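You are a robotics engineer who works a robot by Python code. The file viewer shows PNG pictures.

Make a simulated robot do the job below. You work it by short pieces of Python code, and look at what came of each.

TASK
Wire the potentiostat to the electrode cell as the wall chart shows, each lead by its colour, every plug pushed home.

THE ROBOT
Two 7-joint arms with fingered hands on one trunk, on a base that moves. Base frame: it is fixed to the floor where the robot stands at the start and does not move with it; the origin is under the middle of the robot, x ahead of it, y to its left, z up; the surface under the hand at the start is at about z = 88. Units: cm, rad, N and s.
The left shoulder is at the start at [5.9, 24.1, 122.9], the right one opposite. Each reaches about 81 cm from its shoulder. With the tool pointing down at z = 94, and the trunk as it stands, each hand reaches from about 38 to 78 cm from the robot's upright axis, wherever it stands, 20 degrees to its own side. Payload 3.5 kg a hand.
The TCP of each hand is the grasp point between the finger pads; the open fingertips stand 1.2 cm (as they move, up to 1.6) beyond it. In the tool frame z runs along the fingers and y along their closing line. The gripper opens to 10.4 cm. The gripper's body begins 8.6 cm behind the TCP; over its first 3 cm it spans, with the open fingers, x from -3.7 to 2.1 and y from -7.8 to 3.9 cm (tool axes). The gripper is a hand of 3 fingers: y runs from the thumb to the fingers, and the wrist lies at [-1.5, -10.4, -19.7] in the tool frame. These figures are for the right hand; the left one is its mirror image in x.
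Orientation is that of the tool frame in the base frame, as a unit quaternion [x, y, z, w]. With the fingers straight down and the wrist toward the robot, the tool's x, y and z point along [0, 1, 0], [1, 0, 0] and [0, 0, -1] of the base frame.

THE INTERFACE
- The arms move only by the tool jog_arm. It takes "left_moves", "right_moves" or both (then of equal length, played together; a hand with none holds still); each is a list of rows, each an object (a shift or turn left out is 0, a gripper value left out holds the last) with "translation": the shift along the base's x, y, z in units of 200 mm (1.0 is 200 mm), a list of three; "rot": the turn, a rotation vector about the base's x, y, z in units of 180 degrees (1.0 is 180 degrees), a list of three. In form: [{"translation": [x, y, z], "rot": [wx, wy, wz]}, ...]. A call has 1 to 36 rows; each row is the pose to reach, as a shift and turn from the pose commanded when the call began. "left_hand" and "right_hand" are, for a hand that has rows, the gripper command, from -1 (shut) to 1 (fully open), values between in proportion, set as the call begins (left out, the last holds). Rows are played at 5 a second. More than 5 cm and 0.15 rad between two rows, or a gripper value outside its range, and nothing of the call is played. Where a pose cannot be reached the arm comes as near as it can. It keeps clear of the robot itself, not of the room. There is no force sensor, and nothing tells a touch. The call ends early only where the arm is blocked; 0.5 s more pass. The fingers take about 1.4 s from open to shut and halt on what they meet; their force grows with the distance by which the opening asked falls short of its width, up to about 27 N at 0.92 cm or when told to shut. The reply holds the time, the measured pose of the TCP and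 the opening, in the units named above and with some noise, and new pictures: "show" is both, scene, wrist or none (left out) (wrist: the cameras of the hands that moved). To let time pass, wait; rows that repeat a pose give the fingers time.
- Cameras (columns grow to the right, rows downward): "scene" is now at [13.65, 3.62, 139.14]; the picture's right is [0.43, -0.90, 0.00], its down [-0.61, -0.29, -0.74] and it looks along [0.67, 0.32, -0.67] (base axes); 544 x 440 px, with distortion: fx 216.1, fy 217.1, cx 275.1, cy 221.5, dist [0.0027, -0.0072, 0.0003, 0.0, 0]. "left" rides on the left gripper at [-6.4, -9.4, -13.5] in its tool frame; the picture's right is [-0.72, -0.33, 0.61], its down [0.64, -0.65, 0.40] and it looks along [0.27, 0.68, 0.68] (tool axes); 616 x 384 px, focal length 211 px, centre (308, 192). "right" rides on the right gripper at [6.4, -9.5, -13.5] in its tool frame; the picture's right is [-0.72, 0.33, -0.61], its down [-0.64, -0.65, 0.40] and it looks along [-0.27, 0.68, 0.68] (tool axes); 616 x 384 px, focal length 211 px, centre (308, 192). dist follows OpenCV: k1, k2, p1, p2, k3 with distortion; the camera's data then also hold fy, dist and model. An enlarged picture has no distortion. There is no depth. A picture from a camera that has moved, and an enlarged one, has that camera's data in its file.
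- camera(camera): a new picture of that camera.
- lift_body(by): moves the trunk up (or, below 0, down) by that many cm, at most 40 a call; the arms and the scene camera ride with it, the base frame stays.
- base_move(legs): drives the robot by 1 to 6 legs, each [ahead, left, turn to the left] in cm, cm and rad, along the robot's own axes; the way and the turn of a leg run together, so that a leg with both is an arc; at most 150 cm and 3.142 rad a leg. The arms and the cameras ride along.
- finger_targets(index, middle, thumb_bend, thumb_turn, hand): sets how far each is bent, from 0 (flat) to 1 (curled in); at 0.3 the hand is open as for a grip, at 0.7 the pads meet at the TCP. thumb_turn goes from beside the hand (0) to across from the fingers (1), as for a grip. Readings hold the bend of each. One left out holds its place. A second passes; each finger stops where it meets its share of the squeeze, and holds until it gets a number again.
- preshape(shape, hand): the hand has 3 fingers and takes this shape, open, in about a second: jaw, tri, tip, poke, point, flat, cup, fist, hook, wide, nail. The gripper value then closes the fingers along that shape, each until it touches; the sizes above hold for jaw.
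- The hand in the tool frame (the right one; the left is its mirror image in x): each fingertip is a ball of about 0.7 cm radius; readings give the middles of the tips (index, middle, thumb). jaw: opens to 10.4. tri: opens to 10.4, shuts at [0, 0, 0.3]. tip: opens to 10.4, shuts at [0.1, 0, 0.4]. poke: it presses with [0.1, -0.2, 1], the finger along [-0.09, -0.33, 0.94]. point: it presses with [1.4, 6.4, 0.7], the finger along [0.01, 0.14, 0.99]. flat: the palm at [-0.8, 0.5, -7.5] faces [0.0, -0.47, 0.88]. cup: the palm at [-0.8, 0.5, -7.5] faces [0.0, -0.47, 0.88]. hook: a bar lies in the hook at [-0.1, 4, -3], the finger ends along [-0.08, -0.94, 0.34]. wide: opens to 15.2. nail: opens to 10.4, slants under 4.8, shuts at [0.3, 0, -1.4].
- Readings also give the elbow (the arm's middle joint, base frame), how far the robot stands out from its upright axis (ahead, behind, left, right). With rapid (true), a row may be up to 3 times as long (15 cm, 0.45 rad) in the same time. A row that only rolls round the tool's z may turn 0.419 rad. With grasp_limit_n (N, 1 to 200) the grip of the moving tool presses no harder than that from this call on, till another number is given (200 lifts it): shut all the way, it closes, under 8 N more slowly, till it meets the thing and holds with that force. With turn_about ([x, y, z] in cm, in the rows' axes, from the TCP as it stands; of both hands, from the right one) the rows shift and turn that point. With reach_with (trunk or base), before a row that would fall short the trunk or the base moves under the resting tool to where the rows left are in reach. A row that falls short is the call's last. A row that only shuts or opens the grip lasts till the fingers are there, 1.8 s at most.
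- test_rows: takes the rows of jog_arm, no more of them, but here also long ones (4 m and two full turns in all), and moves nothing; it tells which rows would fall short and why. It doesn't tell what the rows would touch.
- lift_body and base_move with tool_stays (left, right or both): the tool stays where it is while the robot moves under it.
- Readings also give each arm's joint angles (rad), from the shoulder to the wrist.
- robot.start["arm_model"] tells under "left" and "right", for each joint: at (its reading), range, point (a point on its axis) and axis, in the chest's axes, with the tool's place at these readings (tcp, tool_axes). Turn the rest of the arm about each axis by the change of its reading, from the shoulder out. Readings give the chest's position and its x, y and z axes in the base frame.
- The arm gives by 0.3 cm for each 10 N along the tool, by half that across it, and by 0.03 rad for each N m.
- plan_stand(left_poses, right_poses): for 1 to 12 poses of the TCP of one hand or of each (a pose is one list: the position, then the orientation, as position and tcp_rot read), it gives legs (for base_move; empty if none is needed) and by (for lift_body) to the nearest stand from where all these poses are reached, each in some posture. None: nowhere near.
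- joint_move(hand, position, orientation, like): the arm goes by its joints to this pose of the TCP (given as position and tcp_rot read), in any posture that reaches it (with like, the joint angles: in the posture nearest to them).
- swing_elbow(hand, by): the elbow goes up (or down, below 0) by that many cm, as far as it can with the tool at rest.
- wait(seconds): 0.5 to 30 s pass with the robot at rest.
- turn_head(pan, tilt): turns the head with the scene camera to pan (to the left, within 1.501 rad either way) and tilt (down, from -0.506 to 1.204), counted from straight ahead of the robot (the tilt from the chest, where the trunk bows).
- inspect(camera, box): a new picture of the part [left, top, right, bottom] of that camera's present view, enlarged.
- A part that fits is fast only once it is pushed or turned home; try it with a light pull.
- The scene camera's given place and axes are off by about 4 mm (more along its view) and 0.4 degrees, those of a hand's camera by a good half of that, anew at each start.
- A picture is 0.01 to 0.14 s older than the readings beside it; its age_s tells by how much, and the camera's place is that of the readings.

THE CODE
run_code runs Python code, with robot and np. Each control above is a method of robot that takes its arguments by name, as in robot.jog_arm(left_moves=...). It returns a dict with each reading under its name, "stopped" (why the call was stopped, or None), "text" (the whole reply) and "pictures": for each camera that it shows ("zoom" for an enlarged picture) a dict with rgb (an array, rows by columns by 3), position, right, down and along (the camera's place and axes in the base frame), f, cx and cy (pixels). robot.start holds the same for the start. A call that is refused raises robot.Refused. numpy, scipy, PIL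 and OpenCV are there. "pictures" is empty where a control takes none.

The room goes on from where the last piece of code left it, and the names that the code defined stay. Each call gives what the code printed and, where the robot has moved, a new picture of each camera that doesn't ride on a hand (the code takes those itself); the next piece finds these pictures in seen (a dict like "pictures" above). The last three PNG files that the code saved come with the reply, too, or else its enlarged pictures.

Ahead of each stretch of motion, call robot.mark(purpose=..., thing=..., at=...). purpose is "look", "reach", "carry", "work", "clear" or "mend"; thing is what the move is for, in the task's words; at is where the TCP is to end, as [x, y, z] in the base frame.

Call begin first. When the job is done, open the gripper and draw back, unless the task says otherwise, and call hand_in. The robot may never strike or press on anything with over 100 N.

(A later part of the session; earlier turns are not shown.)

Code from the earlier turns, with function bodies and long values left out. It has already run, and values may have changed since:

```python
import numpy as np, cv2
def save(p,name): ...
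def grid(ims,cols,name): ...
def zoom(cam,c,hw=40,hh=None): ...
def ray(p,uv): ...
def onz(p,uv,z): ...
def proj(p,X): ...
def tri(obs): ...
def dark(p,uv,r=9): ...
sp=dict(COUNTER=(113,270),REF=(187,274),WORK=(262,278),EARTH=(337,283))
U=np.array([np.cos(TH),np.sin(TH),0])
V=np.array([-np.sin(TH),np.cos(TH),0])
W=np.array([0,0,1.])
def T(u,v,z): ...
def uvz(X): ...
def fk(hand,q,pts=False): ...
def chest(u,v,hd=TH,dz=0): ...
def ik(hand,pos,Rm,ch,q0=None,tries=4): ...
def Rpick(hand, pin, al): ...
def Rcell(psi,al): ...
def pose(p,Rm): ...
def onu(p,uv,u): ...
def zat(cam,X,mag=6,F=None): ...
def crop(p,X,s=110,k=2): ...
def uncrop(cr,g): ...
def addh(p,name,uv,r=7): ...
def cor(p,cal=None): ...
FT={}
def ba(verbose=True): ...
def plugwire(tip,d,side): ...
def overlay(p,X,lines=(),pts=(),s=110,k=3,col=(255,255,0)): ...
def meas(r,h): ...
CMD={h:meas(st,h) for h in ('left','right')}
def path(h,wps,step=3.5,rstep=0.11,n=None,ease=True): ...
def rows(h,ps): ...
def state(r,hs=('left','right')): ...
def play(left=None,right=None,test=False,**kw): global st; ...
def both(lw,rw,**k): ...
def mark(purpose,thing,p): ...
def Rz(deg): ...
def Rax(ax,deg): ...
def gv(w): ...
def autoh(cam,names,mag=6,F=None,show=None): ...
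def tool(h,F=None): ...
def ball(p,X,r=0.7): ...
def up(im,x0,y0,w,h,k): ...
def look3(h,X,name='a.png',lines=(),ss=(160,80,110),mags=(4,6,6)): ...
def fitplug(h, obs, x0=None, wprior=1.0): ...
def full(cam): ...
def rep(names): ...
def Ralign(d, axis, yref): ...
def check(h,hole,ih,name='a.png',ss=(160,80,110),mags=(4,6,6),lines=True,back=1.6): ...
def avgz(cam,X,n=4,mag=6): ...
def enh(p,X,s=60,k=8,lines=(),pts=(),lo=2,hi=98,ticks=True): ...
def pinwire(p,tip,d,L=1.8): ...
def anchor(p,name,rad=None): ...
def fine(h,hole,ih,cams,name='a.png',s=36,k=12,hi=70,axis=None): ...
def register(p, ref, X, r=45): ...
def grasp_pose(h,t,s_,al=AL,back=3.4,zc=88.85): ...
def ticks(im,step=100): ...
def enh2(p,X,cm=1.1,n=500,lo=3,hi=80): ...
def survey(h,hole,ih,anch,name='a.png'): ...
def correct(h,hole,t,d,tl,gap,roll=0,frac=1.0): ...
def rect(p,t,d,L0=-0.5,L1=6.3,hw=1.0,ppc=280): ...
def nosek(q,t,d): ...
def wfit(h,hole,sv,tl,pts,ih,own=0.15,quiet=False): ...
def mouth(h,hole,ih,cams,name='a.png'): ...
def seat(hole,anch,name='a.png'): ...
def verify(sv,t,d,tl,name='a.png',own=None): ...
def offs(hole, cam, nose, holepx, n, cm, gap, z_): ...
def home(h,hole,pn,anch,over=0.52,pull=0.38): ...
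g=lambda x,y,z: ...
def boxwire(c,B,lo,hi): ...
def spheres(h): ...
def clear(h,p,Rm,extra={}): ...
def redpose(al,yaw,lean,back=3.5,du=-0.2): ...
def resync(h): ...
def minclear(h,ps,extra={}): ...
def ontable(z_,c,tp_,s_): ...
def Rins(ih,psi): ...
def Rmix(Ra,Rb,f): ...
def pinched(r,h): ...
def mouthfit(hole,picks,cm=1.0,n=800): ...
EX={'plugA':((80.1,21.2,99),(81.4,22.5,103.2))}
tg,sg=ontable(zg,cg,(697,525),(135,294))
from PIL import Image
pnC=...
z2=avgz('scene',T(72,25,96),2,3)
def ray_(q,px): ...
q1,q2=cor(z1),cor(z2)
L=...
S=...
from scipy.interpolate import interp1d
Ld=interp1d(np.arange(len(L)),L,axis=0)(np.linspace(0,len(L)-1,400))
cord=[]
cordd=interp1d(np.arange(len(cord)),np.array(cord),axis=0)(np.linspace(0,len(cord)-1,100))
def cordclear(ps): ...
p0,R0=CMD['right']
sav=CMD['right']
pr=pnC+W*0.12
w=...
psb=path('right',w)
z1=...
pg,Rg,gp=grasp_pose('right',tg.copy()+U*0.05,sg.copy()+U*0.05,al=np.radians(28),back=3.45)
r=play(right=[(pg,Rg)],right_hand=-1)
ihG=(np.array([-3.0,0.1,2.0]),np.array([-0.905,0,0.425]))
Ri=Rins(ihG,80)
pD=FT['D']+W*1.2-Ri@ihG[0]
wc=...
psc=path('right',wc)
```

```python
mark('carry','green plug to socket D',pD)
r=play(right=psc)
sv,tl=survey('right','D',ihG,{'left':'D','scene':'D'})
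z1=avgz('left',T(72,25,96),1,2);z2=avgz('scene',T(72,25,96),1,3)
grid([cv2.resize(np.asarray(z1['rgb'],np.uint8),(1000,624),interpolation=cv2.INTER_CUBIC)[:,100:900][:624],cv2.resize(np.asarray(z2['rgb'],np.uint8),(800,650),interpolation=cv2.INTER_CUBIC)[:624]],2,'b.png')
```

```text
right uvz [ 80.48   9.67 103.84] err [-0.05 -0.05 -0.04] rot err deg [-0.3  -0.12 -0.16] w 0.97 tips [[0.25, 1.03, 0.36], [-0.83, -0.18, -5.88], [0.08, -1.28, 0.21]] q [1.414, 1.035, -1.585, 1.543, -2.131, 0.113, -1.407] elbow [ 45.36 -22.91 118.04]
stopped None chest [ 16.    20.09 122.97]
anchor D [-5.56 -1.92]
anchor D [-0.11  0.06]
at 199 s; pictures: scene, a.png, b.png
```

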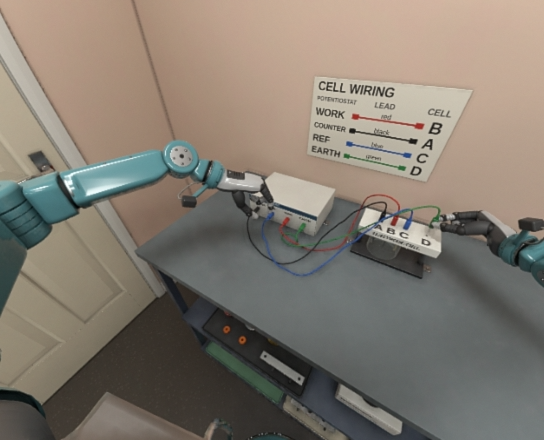

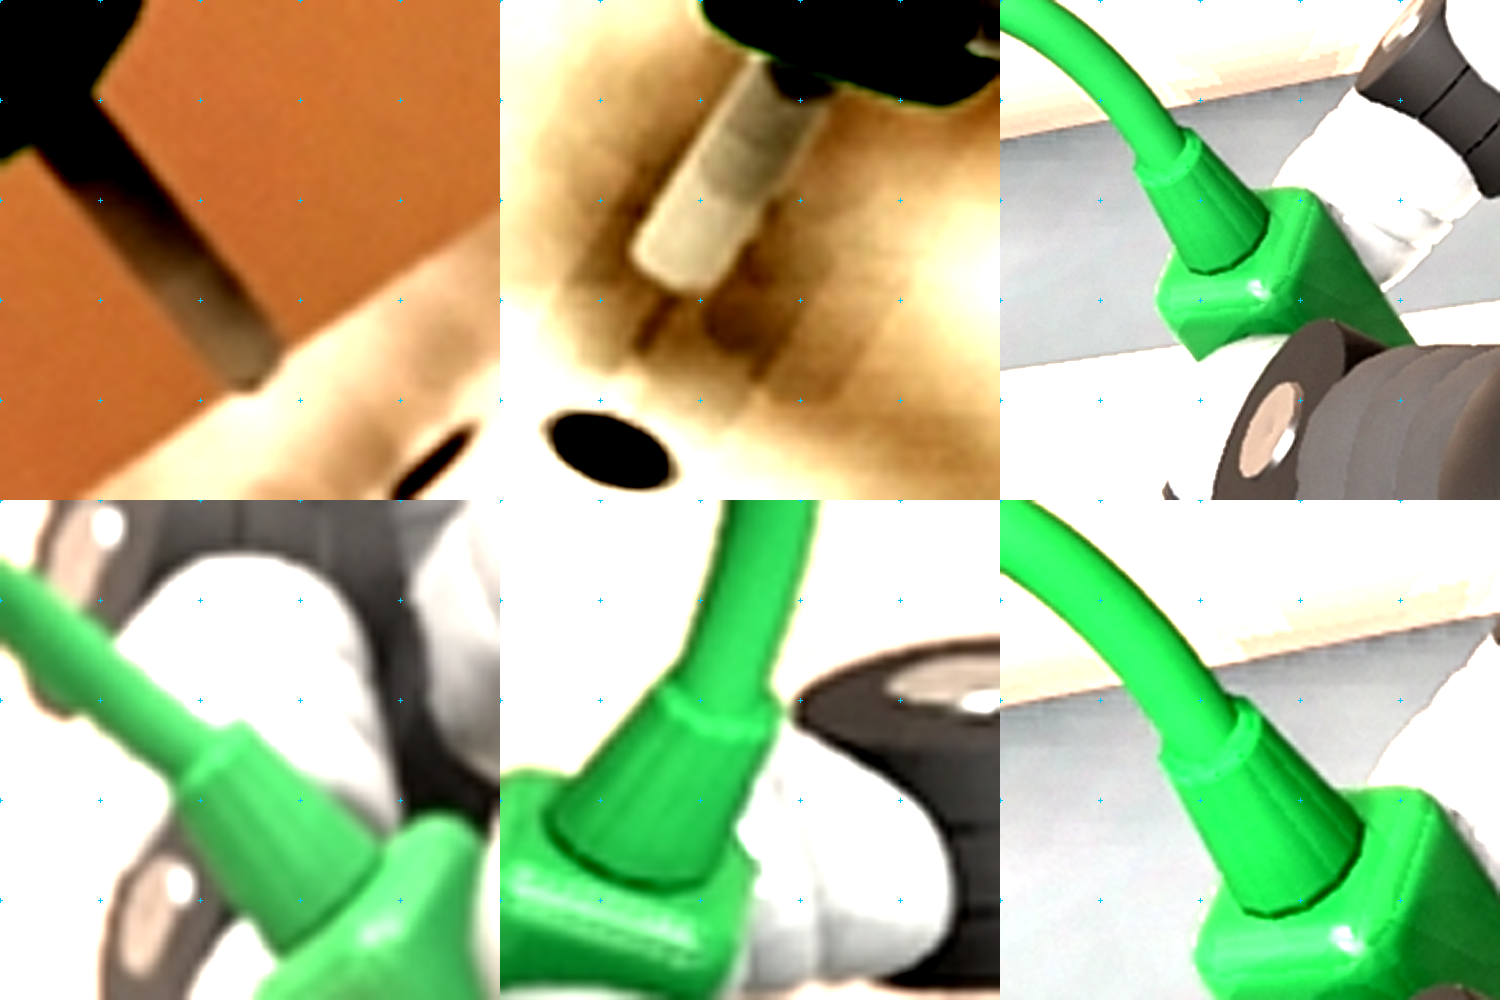

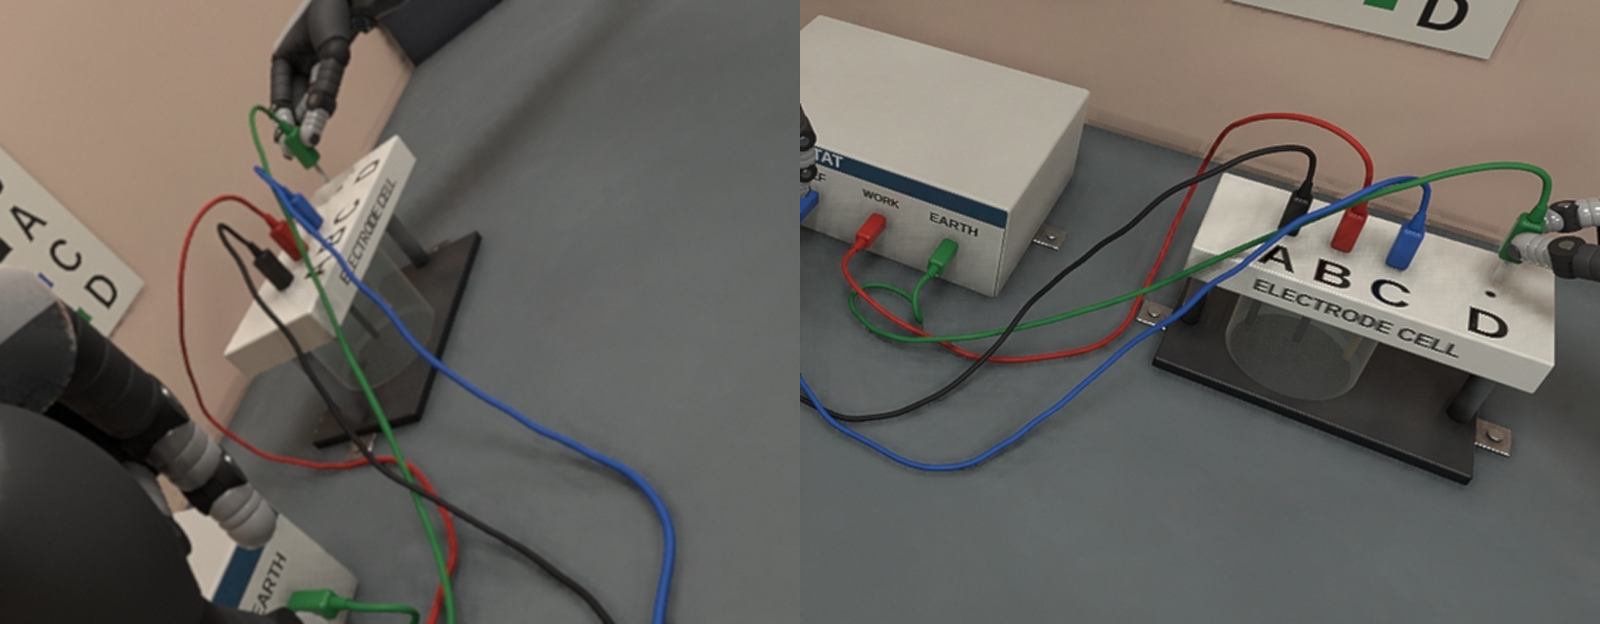

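```python
pts=[('left',1,'n',(268,380)),('left',1,'a',(85,150)),('left',2,'s',(208,755)),('left',2,'b',(325,900)),('scene',1,'n',(662,287)),('scene',1,'a',(785,100)),('scene',2,'s',(723,698)),('scene',2,'b',(632,840)),('right',2,'s',(1208,732)),('right',2,'b',(1293,855))]
t,d,ih=wfit('right','D',sv,tl,pts,ihG,own=0.3)
```

```text
tip-hole [0.32 0.11 0.93] sd [0.03 0.02 0.02] dir [0.043, -0.009, -0.999] own shift [-0.01 -0.03 -0.06] res [[0.0, 0.01], [0.01], [-0.03, -0.03], [0.01, 0.03], [0.01, 0.01], [0.0], [0.0, 0.01], [-0.01, 0.03], [-0.01, -0.0], [0.02, 0.0]]
in hand (array([-3.15,  0.34,  2.34]), array([-0.9 ,  0.04,  0.43]))
at 199 s; pictures: none, as the robot has not moved
```

```python
ihG2=ih
p,R=correct('right','D',t,d,tl,0.3,frac=0.7)
mark('carry','green plug to socket D',p)
r=play(right=path('right',[(p,R)],n=2)+[(p,R)])
anD={'scene':(sv['scene'][0],T(77.8,10.23,99.1)),'left':(sv['left'][0],T(77.6,10.23,99.1))}
sv2,tl2=survey('right','D',ihG2,{'left':anD['left']})
mouth('right','D',ih,['left','scene'],'b.png')
```

```text
right uvz [ 80.36   9.55 103.2 ] err [ 0.04 -0.03 -0.05] rot err deg [ 0.14 -0.17 -0.07] w 1.02 tips [[0.25, 1.03, 0.36], [-0.83, -0.18, -5.88], [0.25, -1.26, 0.28]] q [1.433, 1.033, -1.627, 1.538, -2.091, 0.099, -1.412] elbow [ 45.64 -22.89 118.42]
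stopped None chest [ 15.99  20.09 122.97]
register [-5.31 -2.23] 0.983
at 200 s; pictures: scene, a.png, b.png
```

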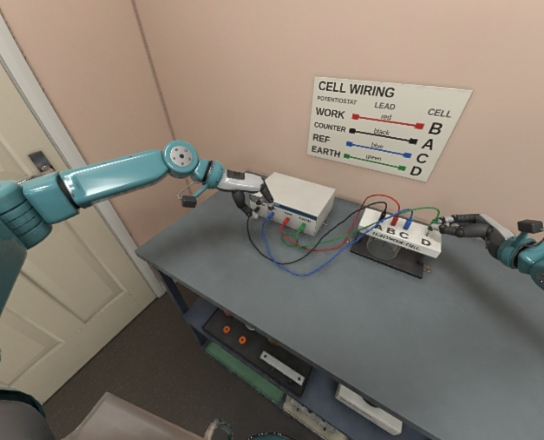

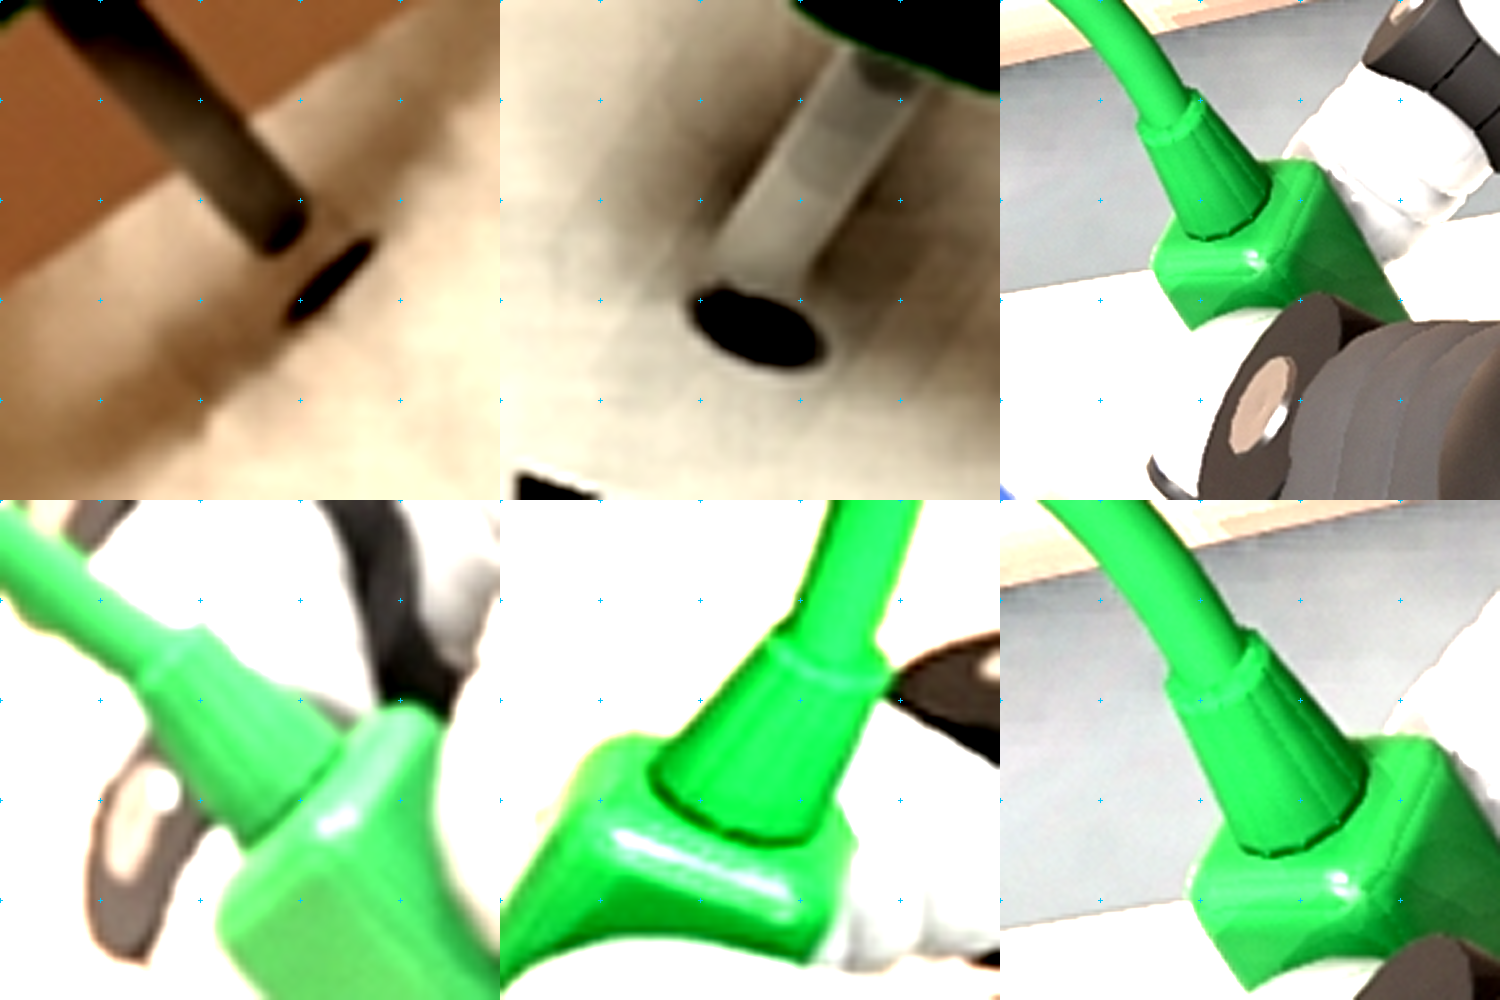

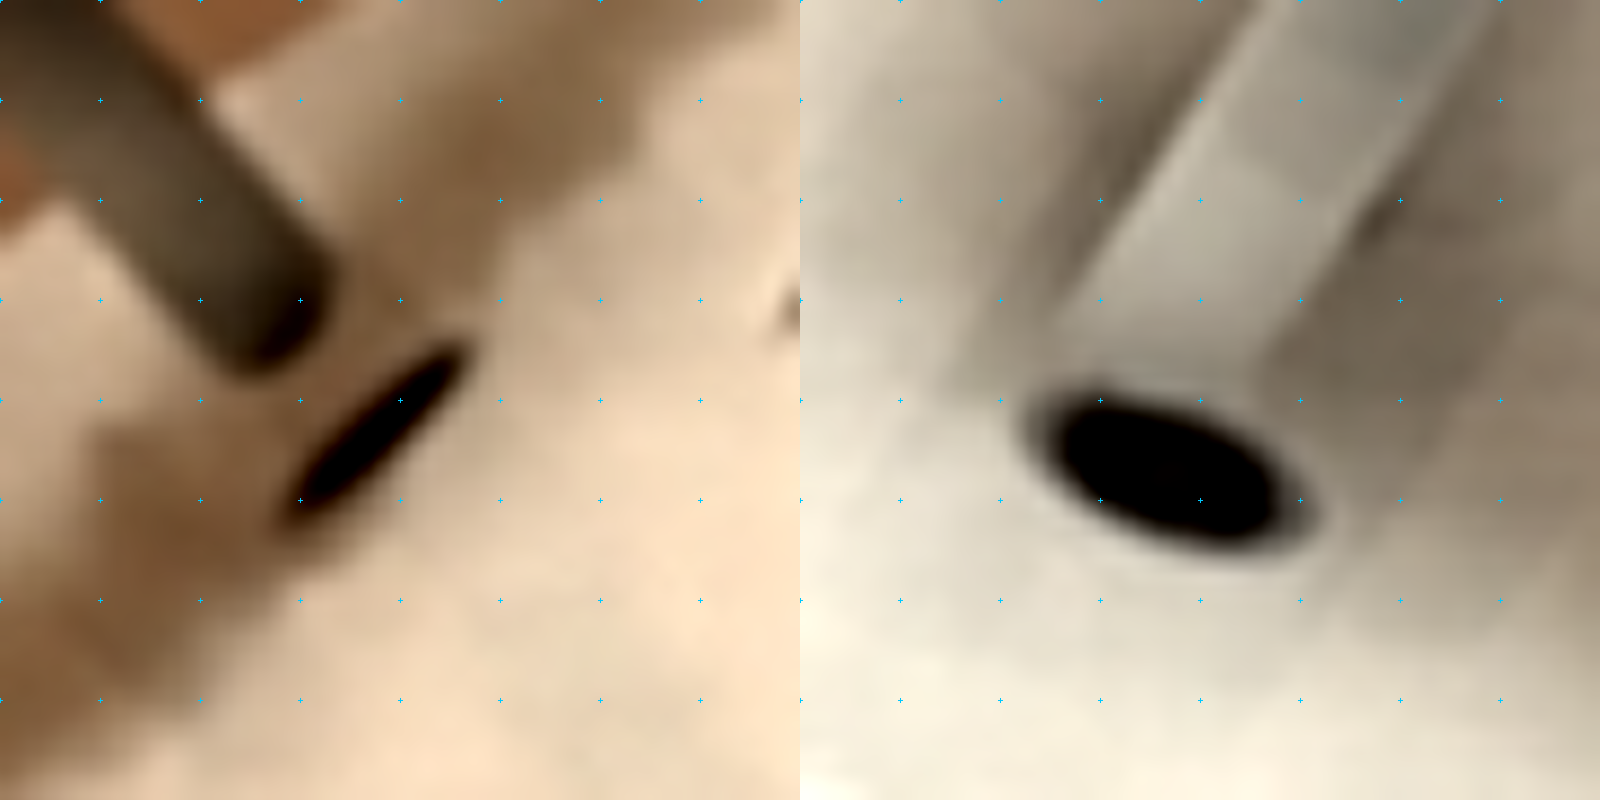

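```python
pts=[('left',1,'n',(293,240)),('left',1,'a',(130,60)),('left',2,'s',(170,660)),('left',2,'b',(290,795)),('scene',1,'a',(765,250)),('scene',1,'a',(875,85)),('scene',2,'s',(833,655)),('scene',2,'b',(733,797)),('right',2,'s',(1212,665)),('right',2,'b',(1295,793))]
t,d,ih=wfit('right','D',sv2,tl2,pts,ihG2,own=0.3)
e=mouthfit('D',{'left':((298,350),(375,437)),'scene':((330,380),(368,476))})
```

```text
tip-hole [-0.13  0.2   0.34] sd [0.04 0.03 0.02] dir [-0.035, 0.019, -0.999] own shift [-0.02  0.01 -0.06] res [[0.01, 0.03], [-0.01], [-0.04, -0.03], [0.02, 0.04], [-0.01], [-0.0], [-0.0, -0.0], [-0.0, 0.05], [-0.0, -0.01], [0.01, 0.03]]
in hand (array([-3.02,  0.12,  2.27]), array([-0.9 , -0.01,  0.43]))
tip-hole [-0.12  0.2   0.4 ] res px [-9.14 -1.78 -1.27  9.34]
at 200 s; pictures: 1145_zoom.png, 1147_zoom.png
```

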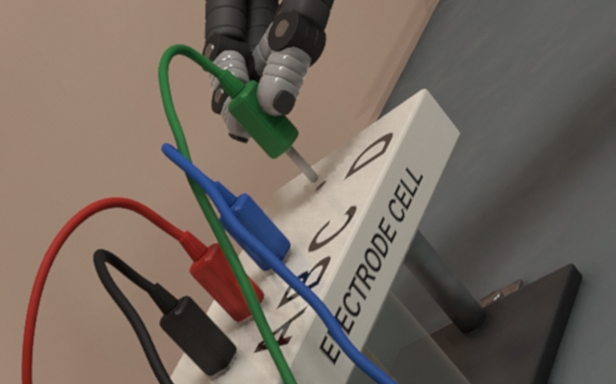

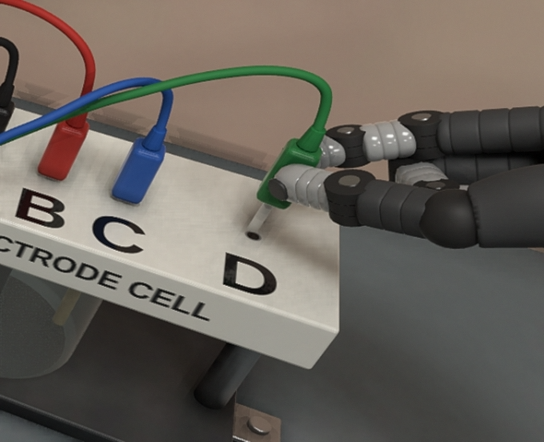

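```python
ihG2=ih
p0,R0=CMD['right'];p=p0+U*0.14-V*0.2-W*0.17
mark('carry','green plug to socket D',p)
r=play(right=[(p+W*0.08,R0),(p,R0)])
mouth('right','D',ih,['left','scene'],'b.png')
```

```text
right uvz [ 80.49   9.42 102.94] err [ 0.02  0.04 -0.14] rot err deg [-0.14 -0.26 -0.11] w 1.03 tips [[0.25, 1.03, 0.36], [-0.83, -0.18, -5.88], [0.25, -1.26, 0.28]] q [1.447, 1.033, -1.651, 1.529, -2.075, 0.084, -1.421] elbow [ 45.69 -22.59 118.59]
stopped None chest [ 15.99  20.09 122.97]
at 201 s; pictures: scene, b.png
```

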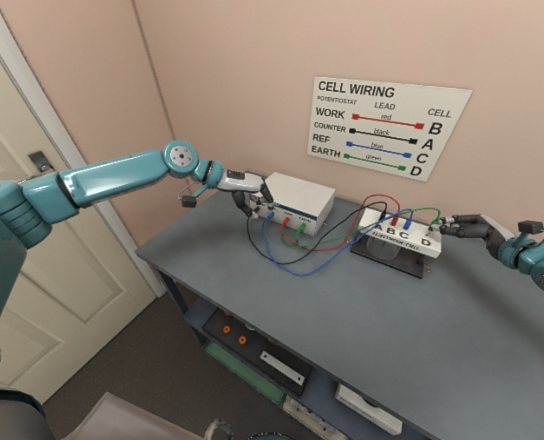

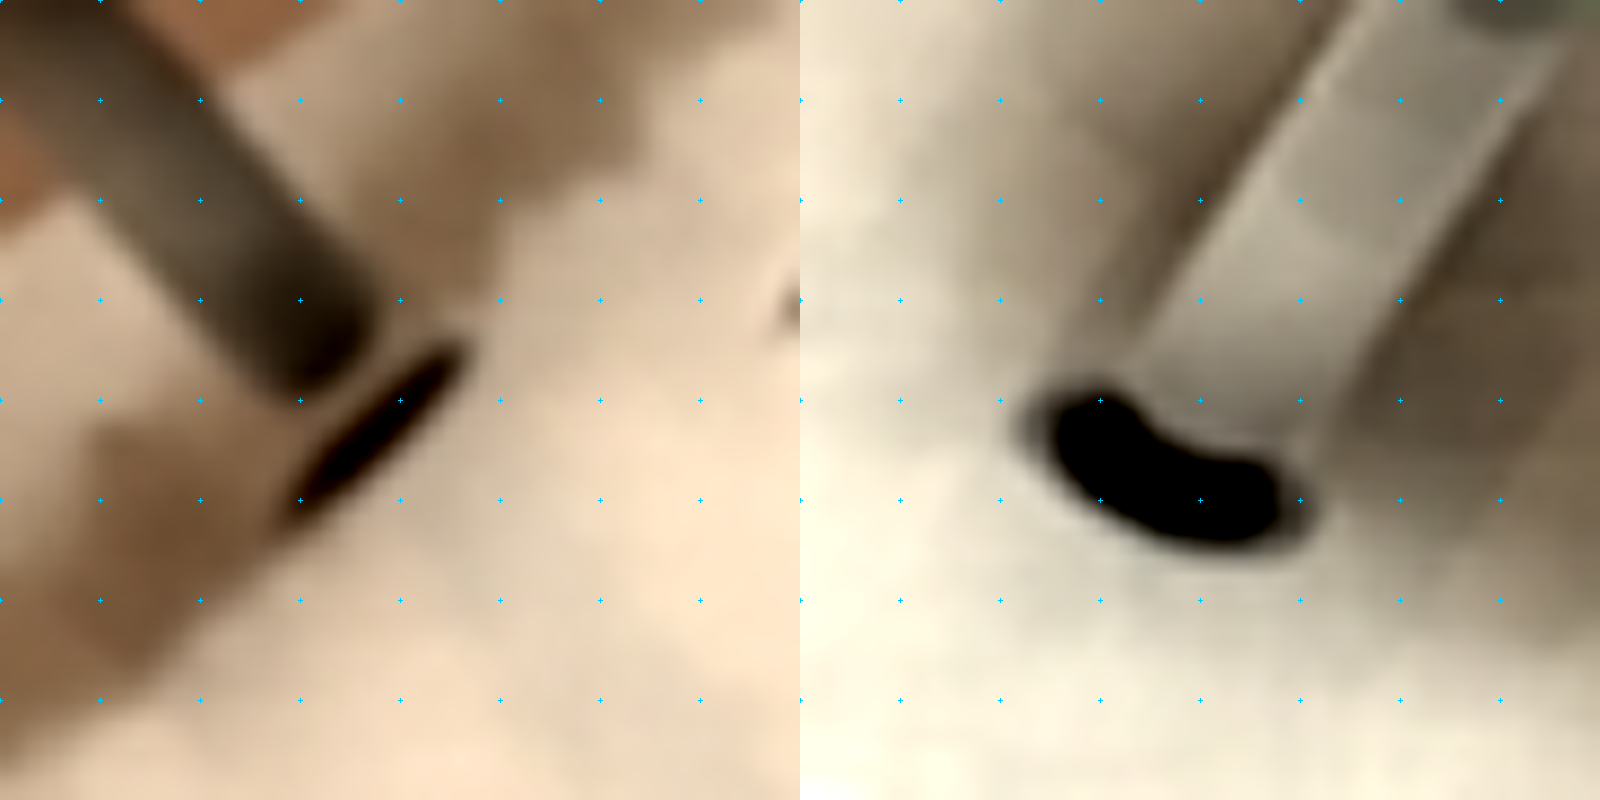

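```python
p0,R0=CMD['right']
mark('work','green plug into socket D',p0-W*2.05)
r=play(right=[(p0+V*0.02-W*0.28,R0),(p0+V*0.02-W*0.55,R0)])
sv3,tl3=survey('right','D',ihG2,{'left':anD['left']})
mouth('right','D',ih,['left','scene'],'b.png')
```

```text
right uvz [ 80.43   9.57 102.45] err [-0.03  0.16 -0.08] rot err deg [-0.04 -0.14 -0.13] w 0.87 tips [[0.7, 0.87, 0.36], [-0.83, -0.18, -5.88], [0.38, -1.15, 0.19]] q [1.415, 1.03, -1.623, 1.527, -2.094, 0.086, -1.417] elbow [ 45.64 -22.84 117.92]
stopped None chest [ 15.96  20.08 122.97]
register [-5.84 -1.26] 0.943
at 203 s; pictures: scene, a.png, b.png
```

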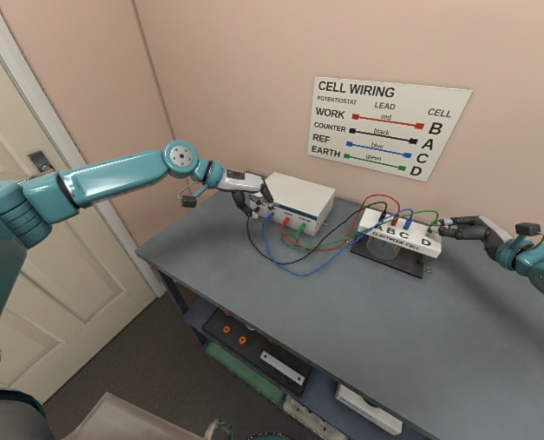

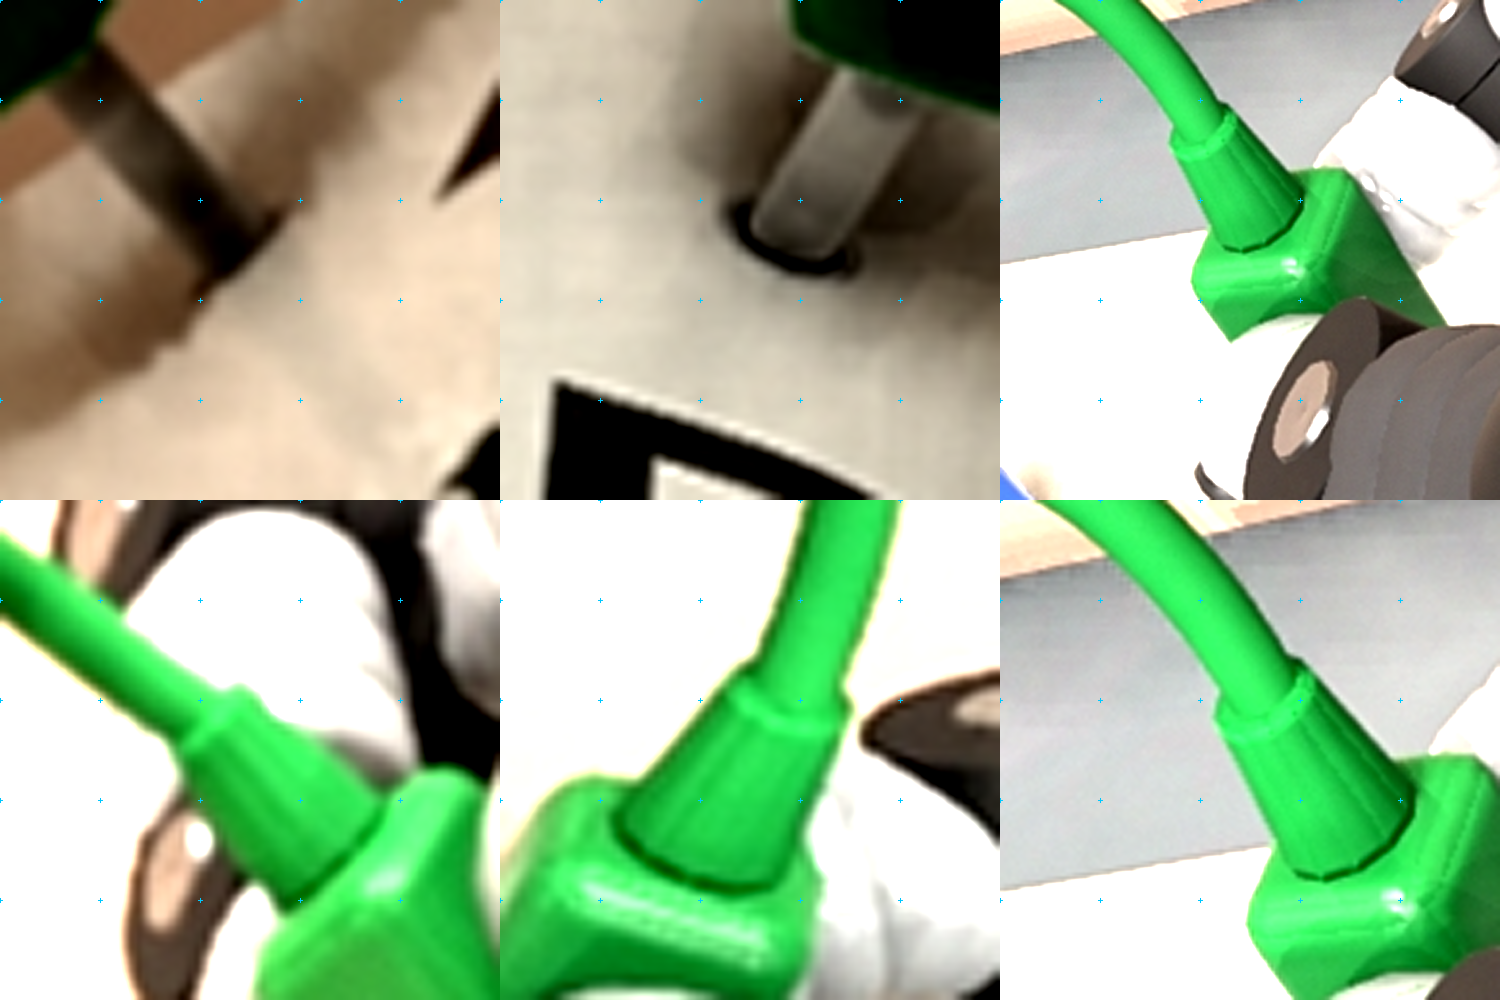

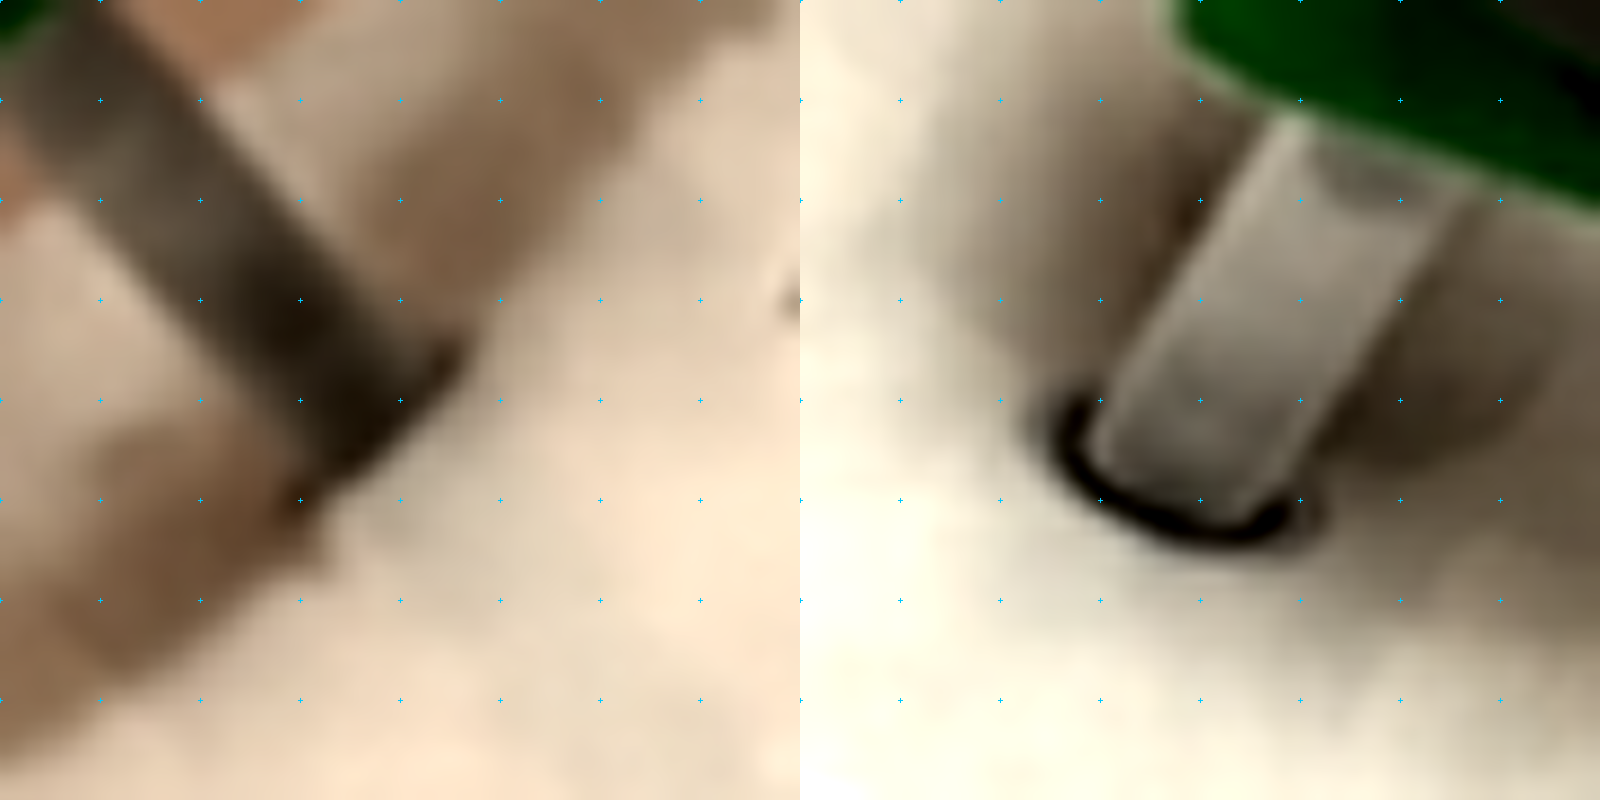

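```python
pts=[('left',1,'a',(205,210)),('left',1,'a',(95,88)),('left',2,'s',(205,718)),('left',2,'b',(325,858)),('scene',1,'a',(800,225)),('scene',1,'a',(875,105)),('scene',2,'s',(797,695)),('scene',2,'b',(698,843)),('right',2,'s',(1262,692)),('right',2,'b',(1343,820))]
t,d,ih=wfit('right','D',sv3,tl3,pts,ihG2,own=0.3)
dep=(FT['D']-t)@W
if 0.12<dep<0.7 and d@W<-0.998:
    p0,R0=CMD['right'];dl=d-W*(d@W)
    pnD=p0-W*(1.8-dep+0.08)+dl*3.0
    mark('work','green plug into socket D',pnD)
    home('right','D',pnD,anD,over=1.05,pull=0.55)
```

```text
tip-hole [-0.11  0.02 -0.41] sd [0.04 0.03 0.02] dir [-0.037, 0.003, -0.999] own shift [ 0.03 -0.05 -0.06] res [[0.0], [-0.0], [-0.03, -0.01], [0.03, 0.02], [0.0], [-0.0], [-0.0, 0.01], [0.01, 0.04], [-0.01, -0.0], [0.02, 0.01]]
in hand (array([-3.27,  0.29,  2.24]), array([-0.91, -0.01,  0.42]))
right uvz [ 80.34   9.47 100.86] err [-0.01  0.06  0.84] rot err deg [ 0.67 -0.73 -0.17] w 0.77 tips [[0.13, 0.85, 0.39], [-0.83, -0.18, -5.88], [0.13, -1.14, 0.18]] q [1.333, 1.011, -1.566, 1.491, -2.133, 0.052, -1.417] elbow [ 45.43 -22.42 116.47]
stopped None chest [ 15.83  20.13 123.06]
register [-0.63  0.22] 0.94
register [-1.23 -4.5 ] 0.848
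right uvz [ 80.24   9.62 101.19] err [-0.12  0.21 -0.43] rot err deg [-0.25  0.16 -0.02] w 0.67 tips [[0.05, 1.06, 0.41], [-0.83, -0.18, -5.88], [-0.11, -1.1, 0.22]] q [1.375, 1.021, -1.6, 1.515, -2.108, 0.08, -1.419] elbow [ 45.55 -22.27 117.3 ]
stopped None chest [ 15.88  20.07 123.05]
register [-0.41  0.09] 0.942
register [-3.93 -4.07] 0.87
at 206 s; pictures: scene, a.png, b.png
```

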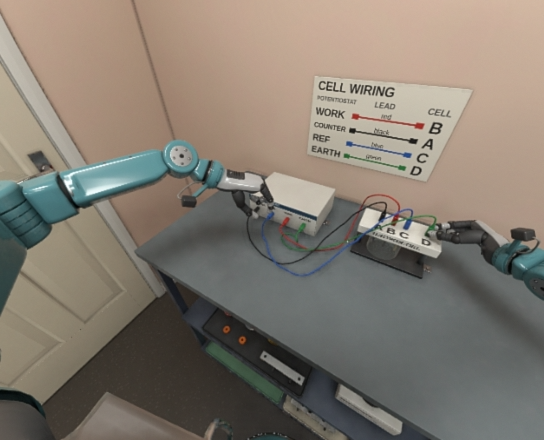

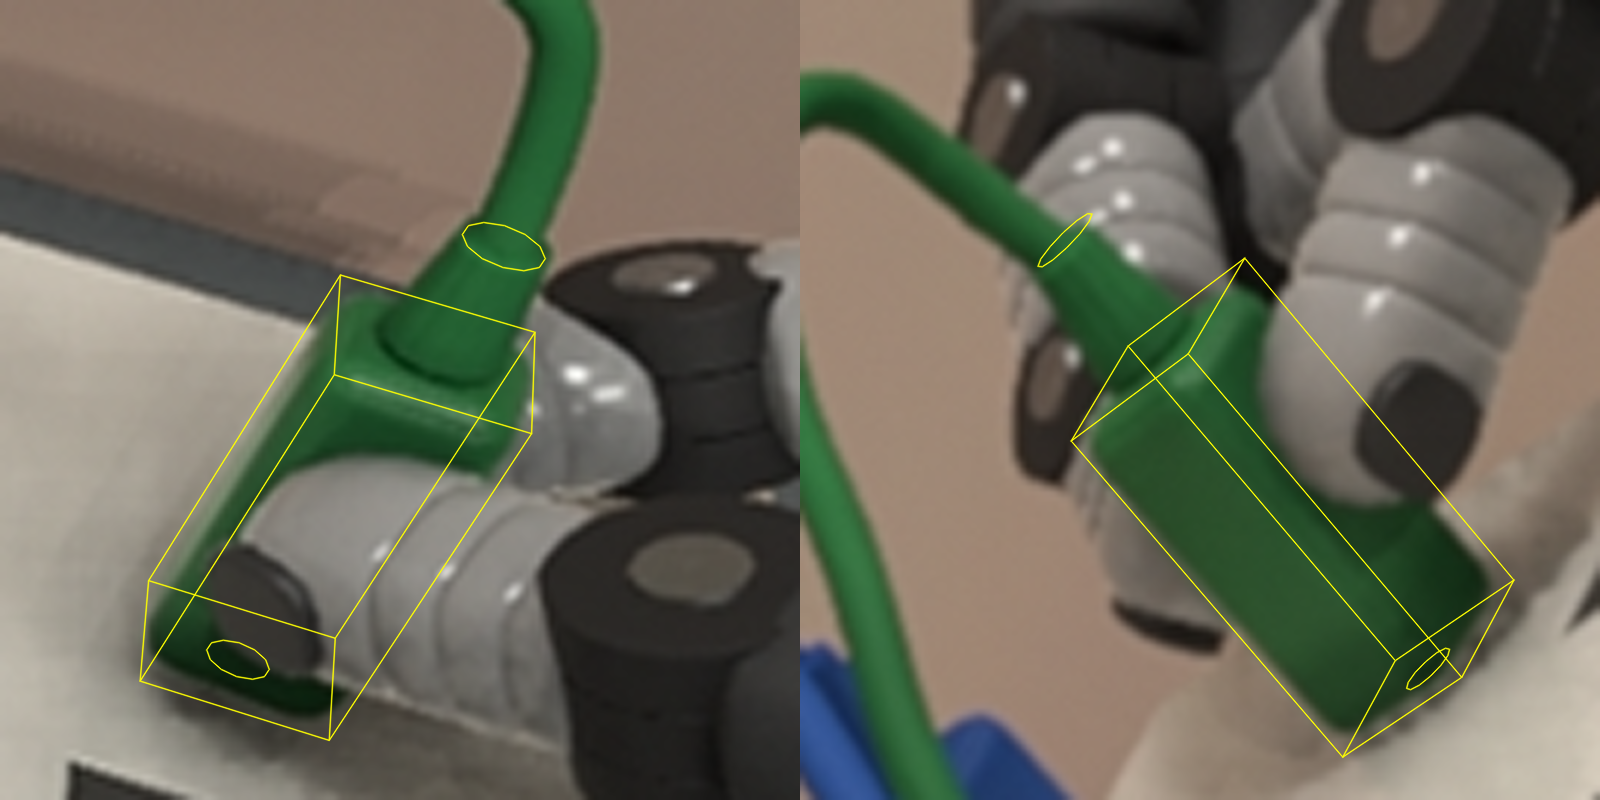

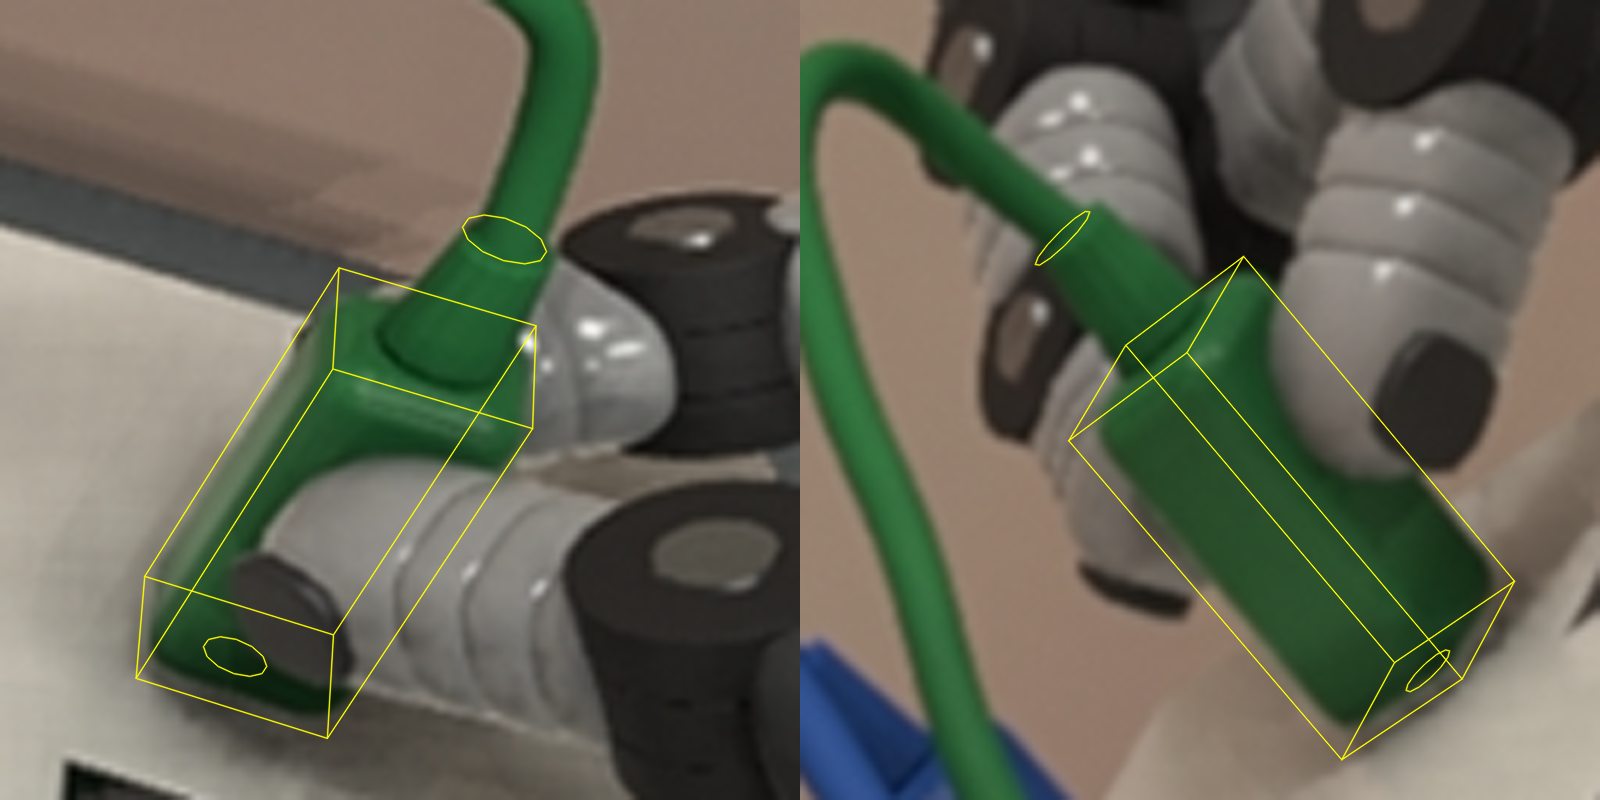

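```python
p0,R0=CMD['right'];pr=pnD+W*0.12
pe=T(68,-6,112)
mark('clear','green plug in socket D',pe)
r=play(right=[(pr,R0)])
r=play(right=[(pr,R0)],right_hand=gv(2.4))
if r['right_grip_width']>2.0:
    ps=path('right',[(pr-R0[:,2]*3,R0),(T(76,1,107),R0),(pe,R0)]);print(minclear('right',ps,EX))
    r=play(right=ps)
print([k for k in FT], sp.keys())
ims=[]
for cam in ('scene','left'):
    row=[]
    for k in list(sp.keys()):
        z_=avgz(cam,FT[k]-U*1.5,2);q=cor(z_);s=min(190,int(3.2*q['f']/((FT[k]-q['position'])@q['along'])))
        ims.append(overlay(z_,FT[k]-U*2,plugwire(FT[k]+U*1.8,U,V),s=s,k=240/s)[0])
grid([cv2.resize(i,(480,480)) for i in ims],len(sp),'a.png')
ims=[]
for cam in ('scene','left'):
    for k in 'ABCD':
        z_=avgz(cam,FT[k]+W*1.5,2);q=cor(z_);s=min(190,int(3.2*q['f']/((FT[k]-q['position'])@q['along'])))
        ims.append(overlay(z_,FT[k]+W*2,plugwire(FT[k]-W*1.8,-W,V),s=s,k=240/s)[0])
grid([cv2.resize(i,(480,480)) for i in ims],4,'b.png')
```

```text
right uvz [ 80.25   9.6  101.18] err [-0.1   0.19 -0.01] rot err deg [ 0.07 -0.11 -0.02] w 0.67 tips [[0.25, 1.0, 0.48], [-0.83, -0.18, -5.88], [-0.11, -1.1, 0.22]] q [1.365, 1.019, -1.59, 1.51, -2.114, 0.072, -1.419] elbow [ 45.36 -22.38 117.13]
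stopped None chest [ 16.02  20.12 122.94]
right uvz [ 80.29   9.51 101.1 ] err [-0.07  0.1  -0.09] rot err deg [ 0.02 -0.07 -0.09] w 2.27 tips [[0.01, 1.83, 0.37], [-0.96, -0.3, -5.02], [-0.08, -1.96, 0.32]] q [1.361, 1.019, -1.588, 1.51, -2.115, 0.073, -1.421] elbow [ 45.72 -22.58 116.87]
stopped None chest [ 16.01  20.13 122.93]
{'wall': (18.9, 'iPIP', 0), 'pot': (31.6, 'tIP', 0), 'lid': (2.6, 'tIP', 0), 'cellbody': (4.5, 'mPIP', 0), 'table': (12.8, 'mPIP', 0), 'plugA': (13.7, 'tIP', 0), 'plugB': (10.6, 'tIP', 0), 'plugC': (7.5, 'tIP', 0)}
right uvz [ 67.99  -5.88 111.91] err [-0.01  0.12 -0.09] rot err deg [ 0.06 -0.02 -0.15] w 2.26 tips [[0.01, 1.83, 0.37], [-0.93, -0.31, -4.69], [0.06, -1.91, 0.27]] q [-0.152, 1.147, 0.49, 1.962, -1.468, 0.756, -2.25] elbow [ 29.03 -30.25 111.01]
stopped None chest [ 15.95  20.11 122.76]
['A', 'B', 'C', 'COUNTER', 'D', 'EARTH', 'REF', 'WORK', 'bLs', 'bLt', 'gLt', 'gRs', 'gRt', 'kLs', 'kLt', 'kRs', 'kRt', 'rLs', 'rLt', 'rRs', 'rRt', 'gLs', 'tmp1'] dict_keys(['COUNTER', 'REF', 'WORK', 'EARTH'])
at 212 s; pictures: scene, a.png, b.png
```

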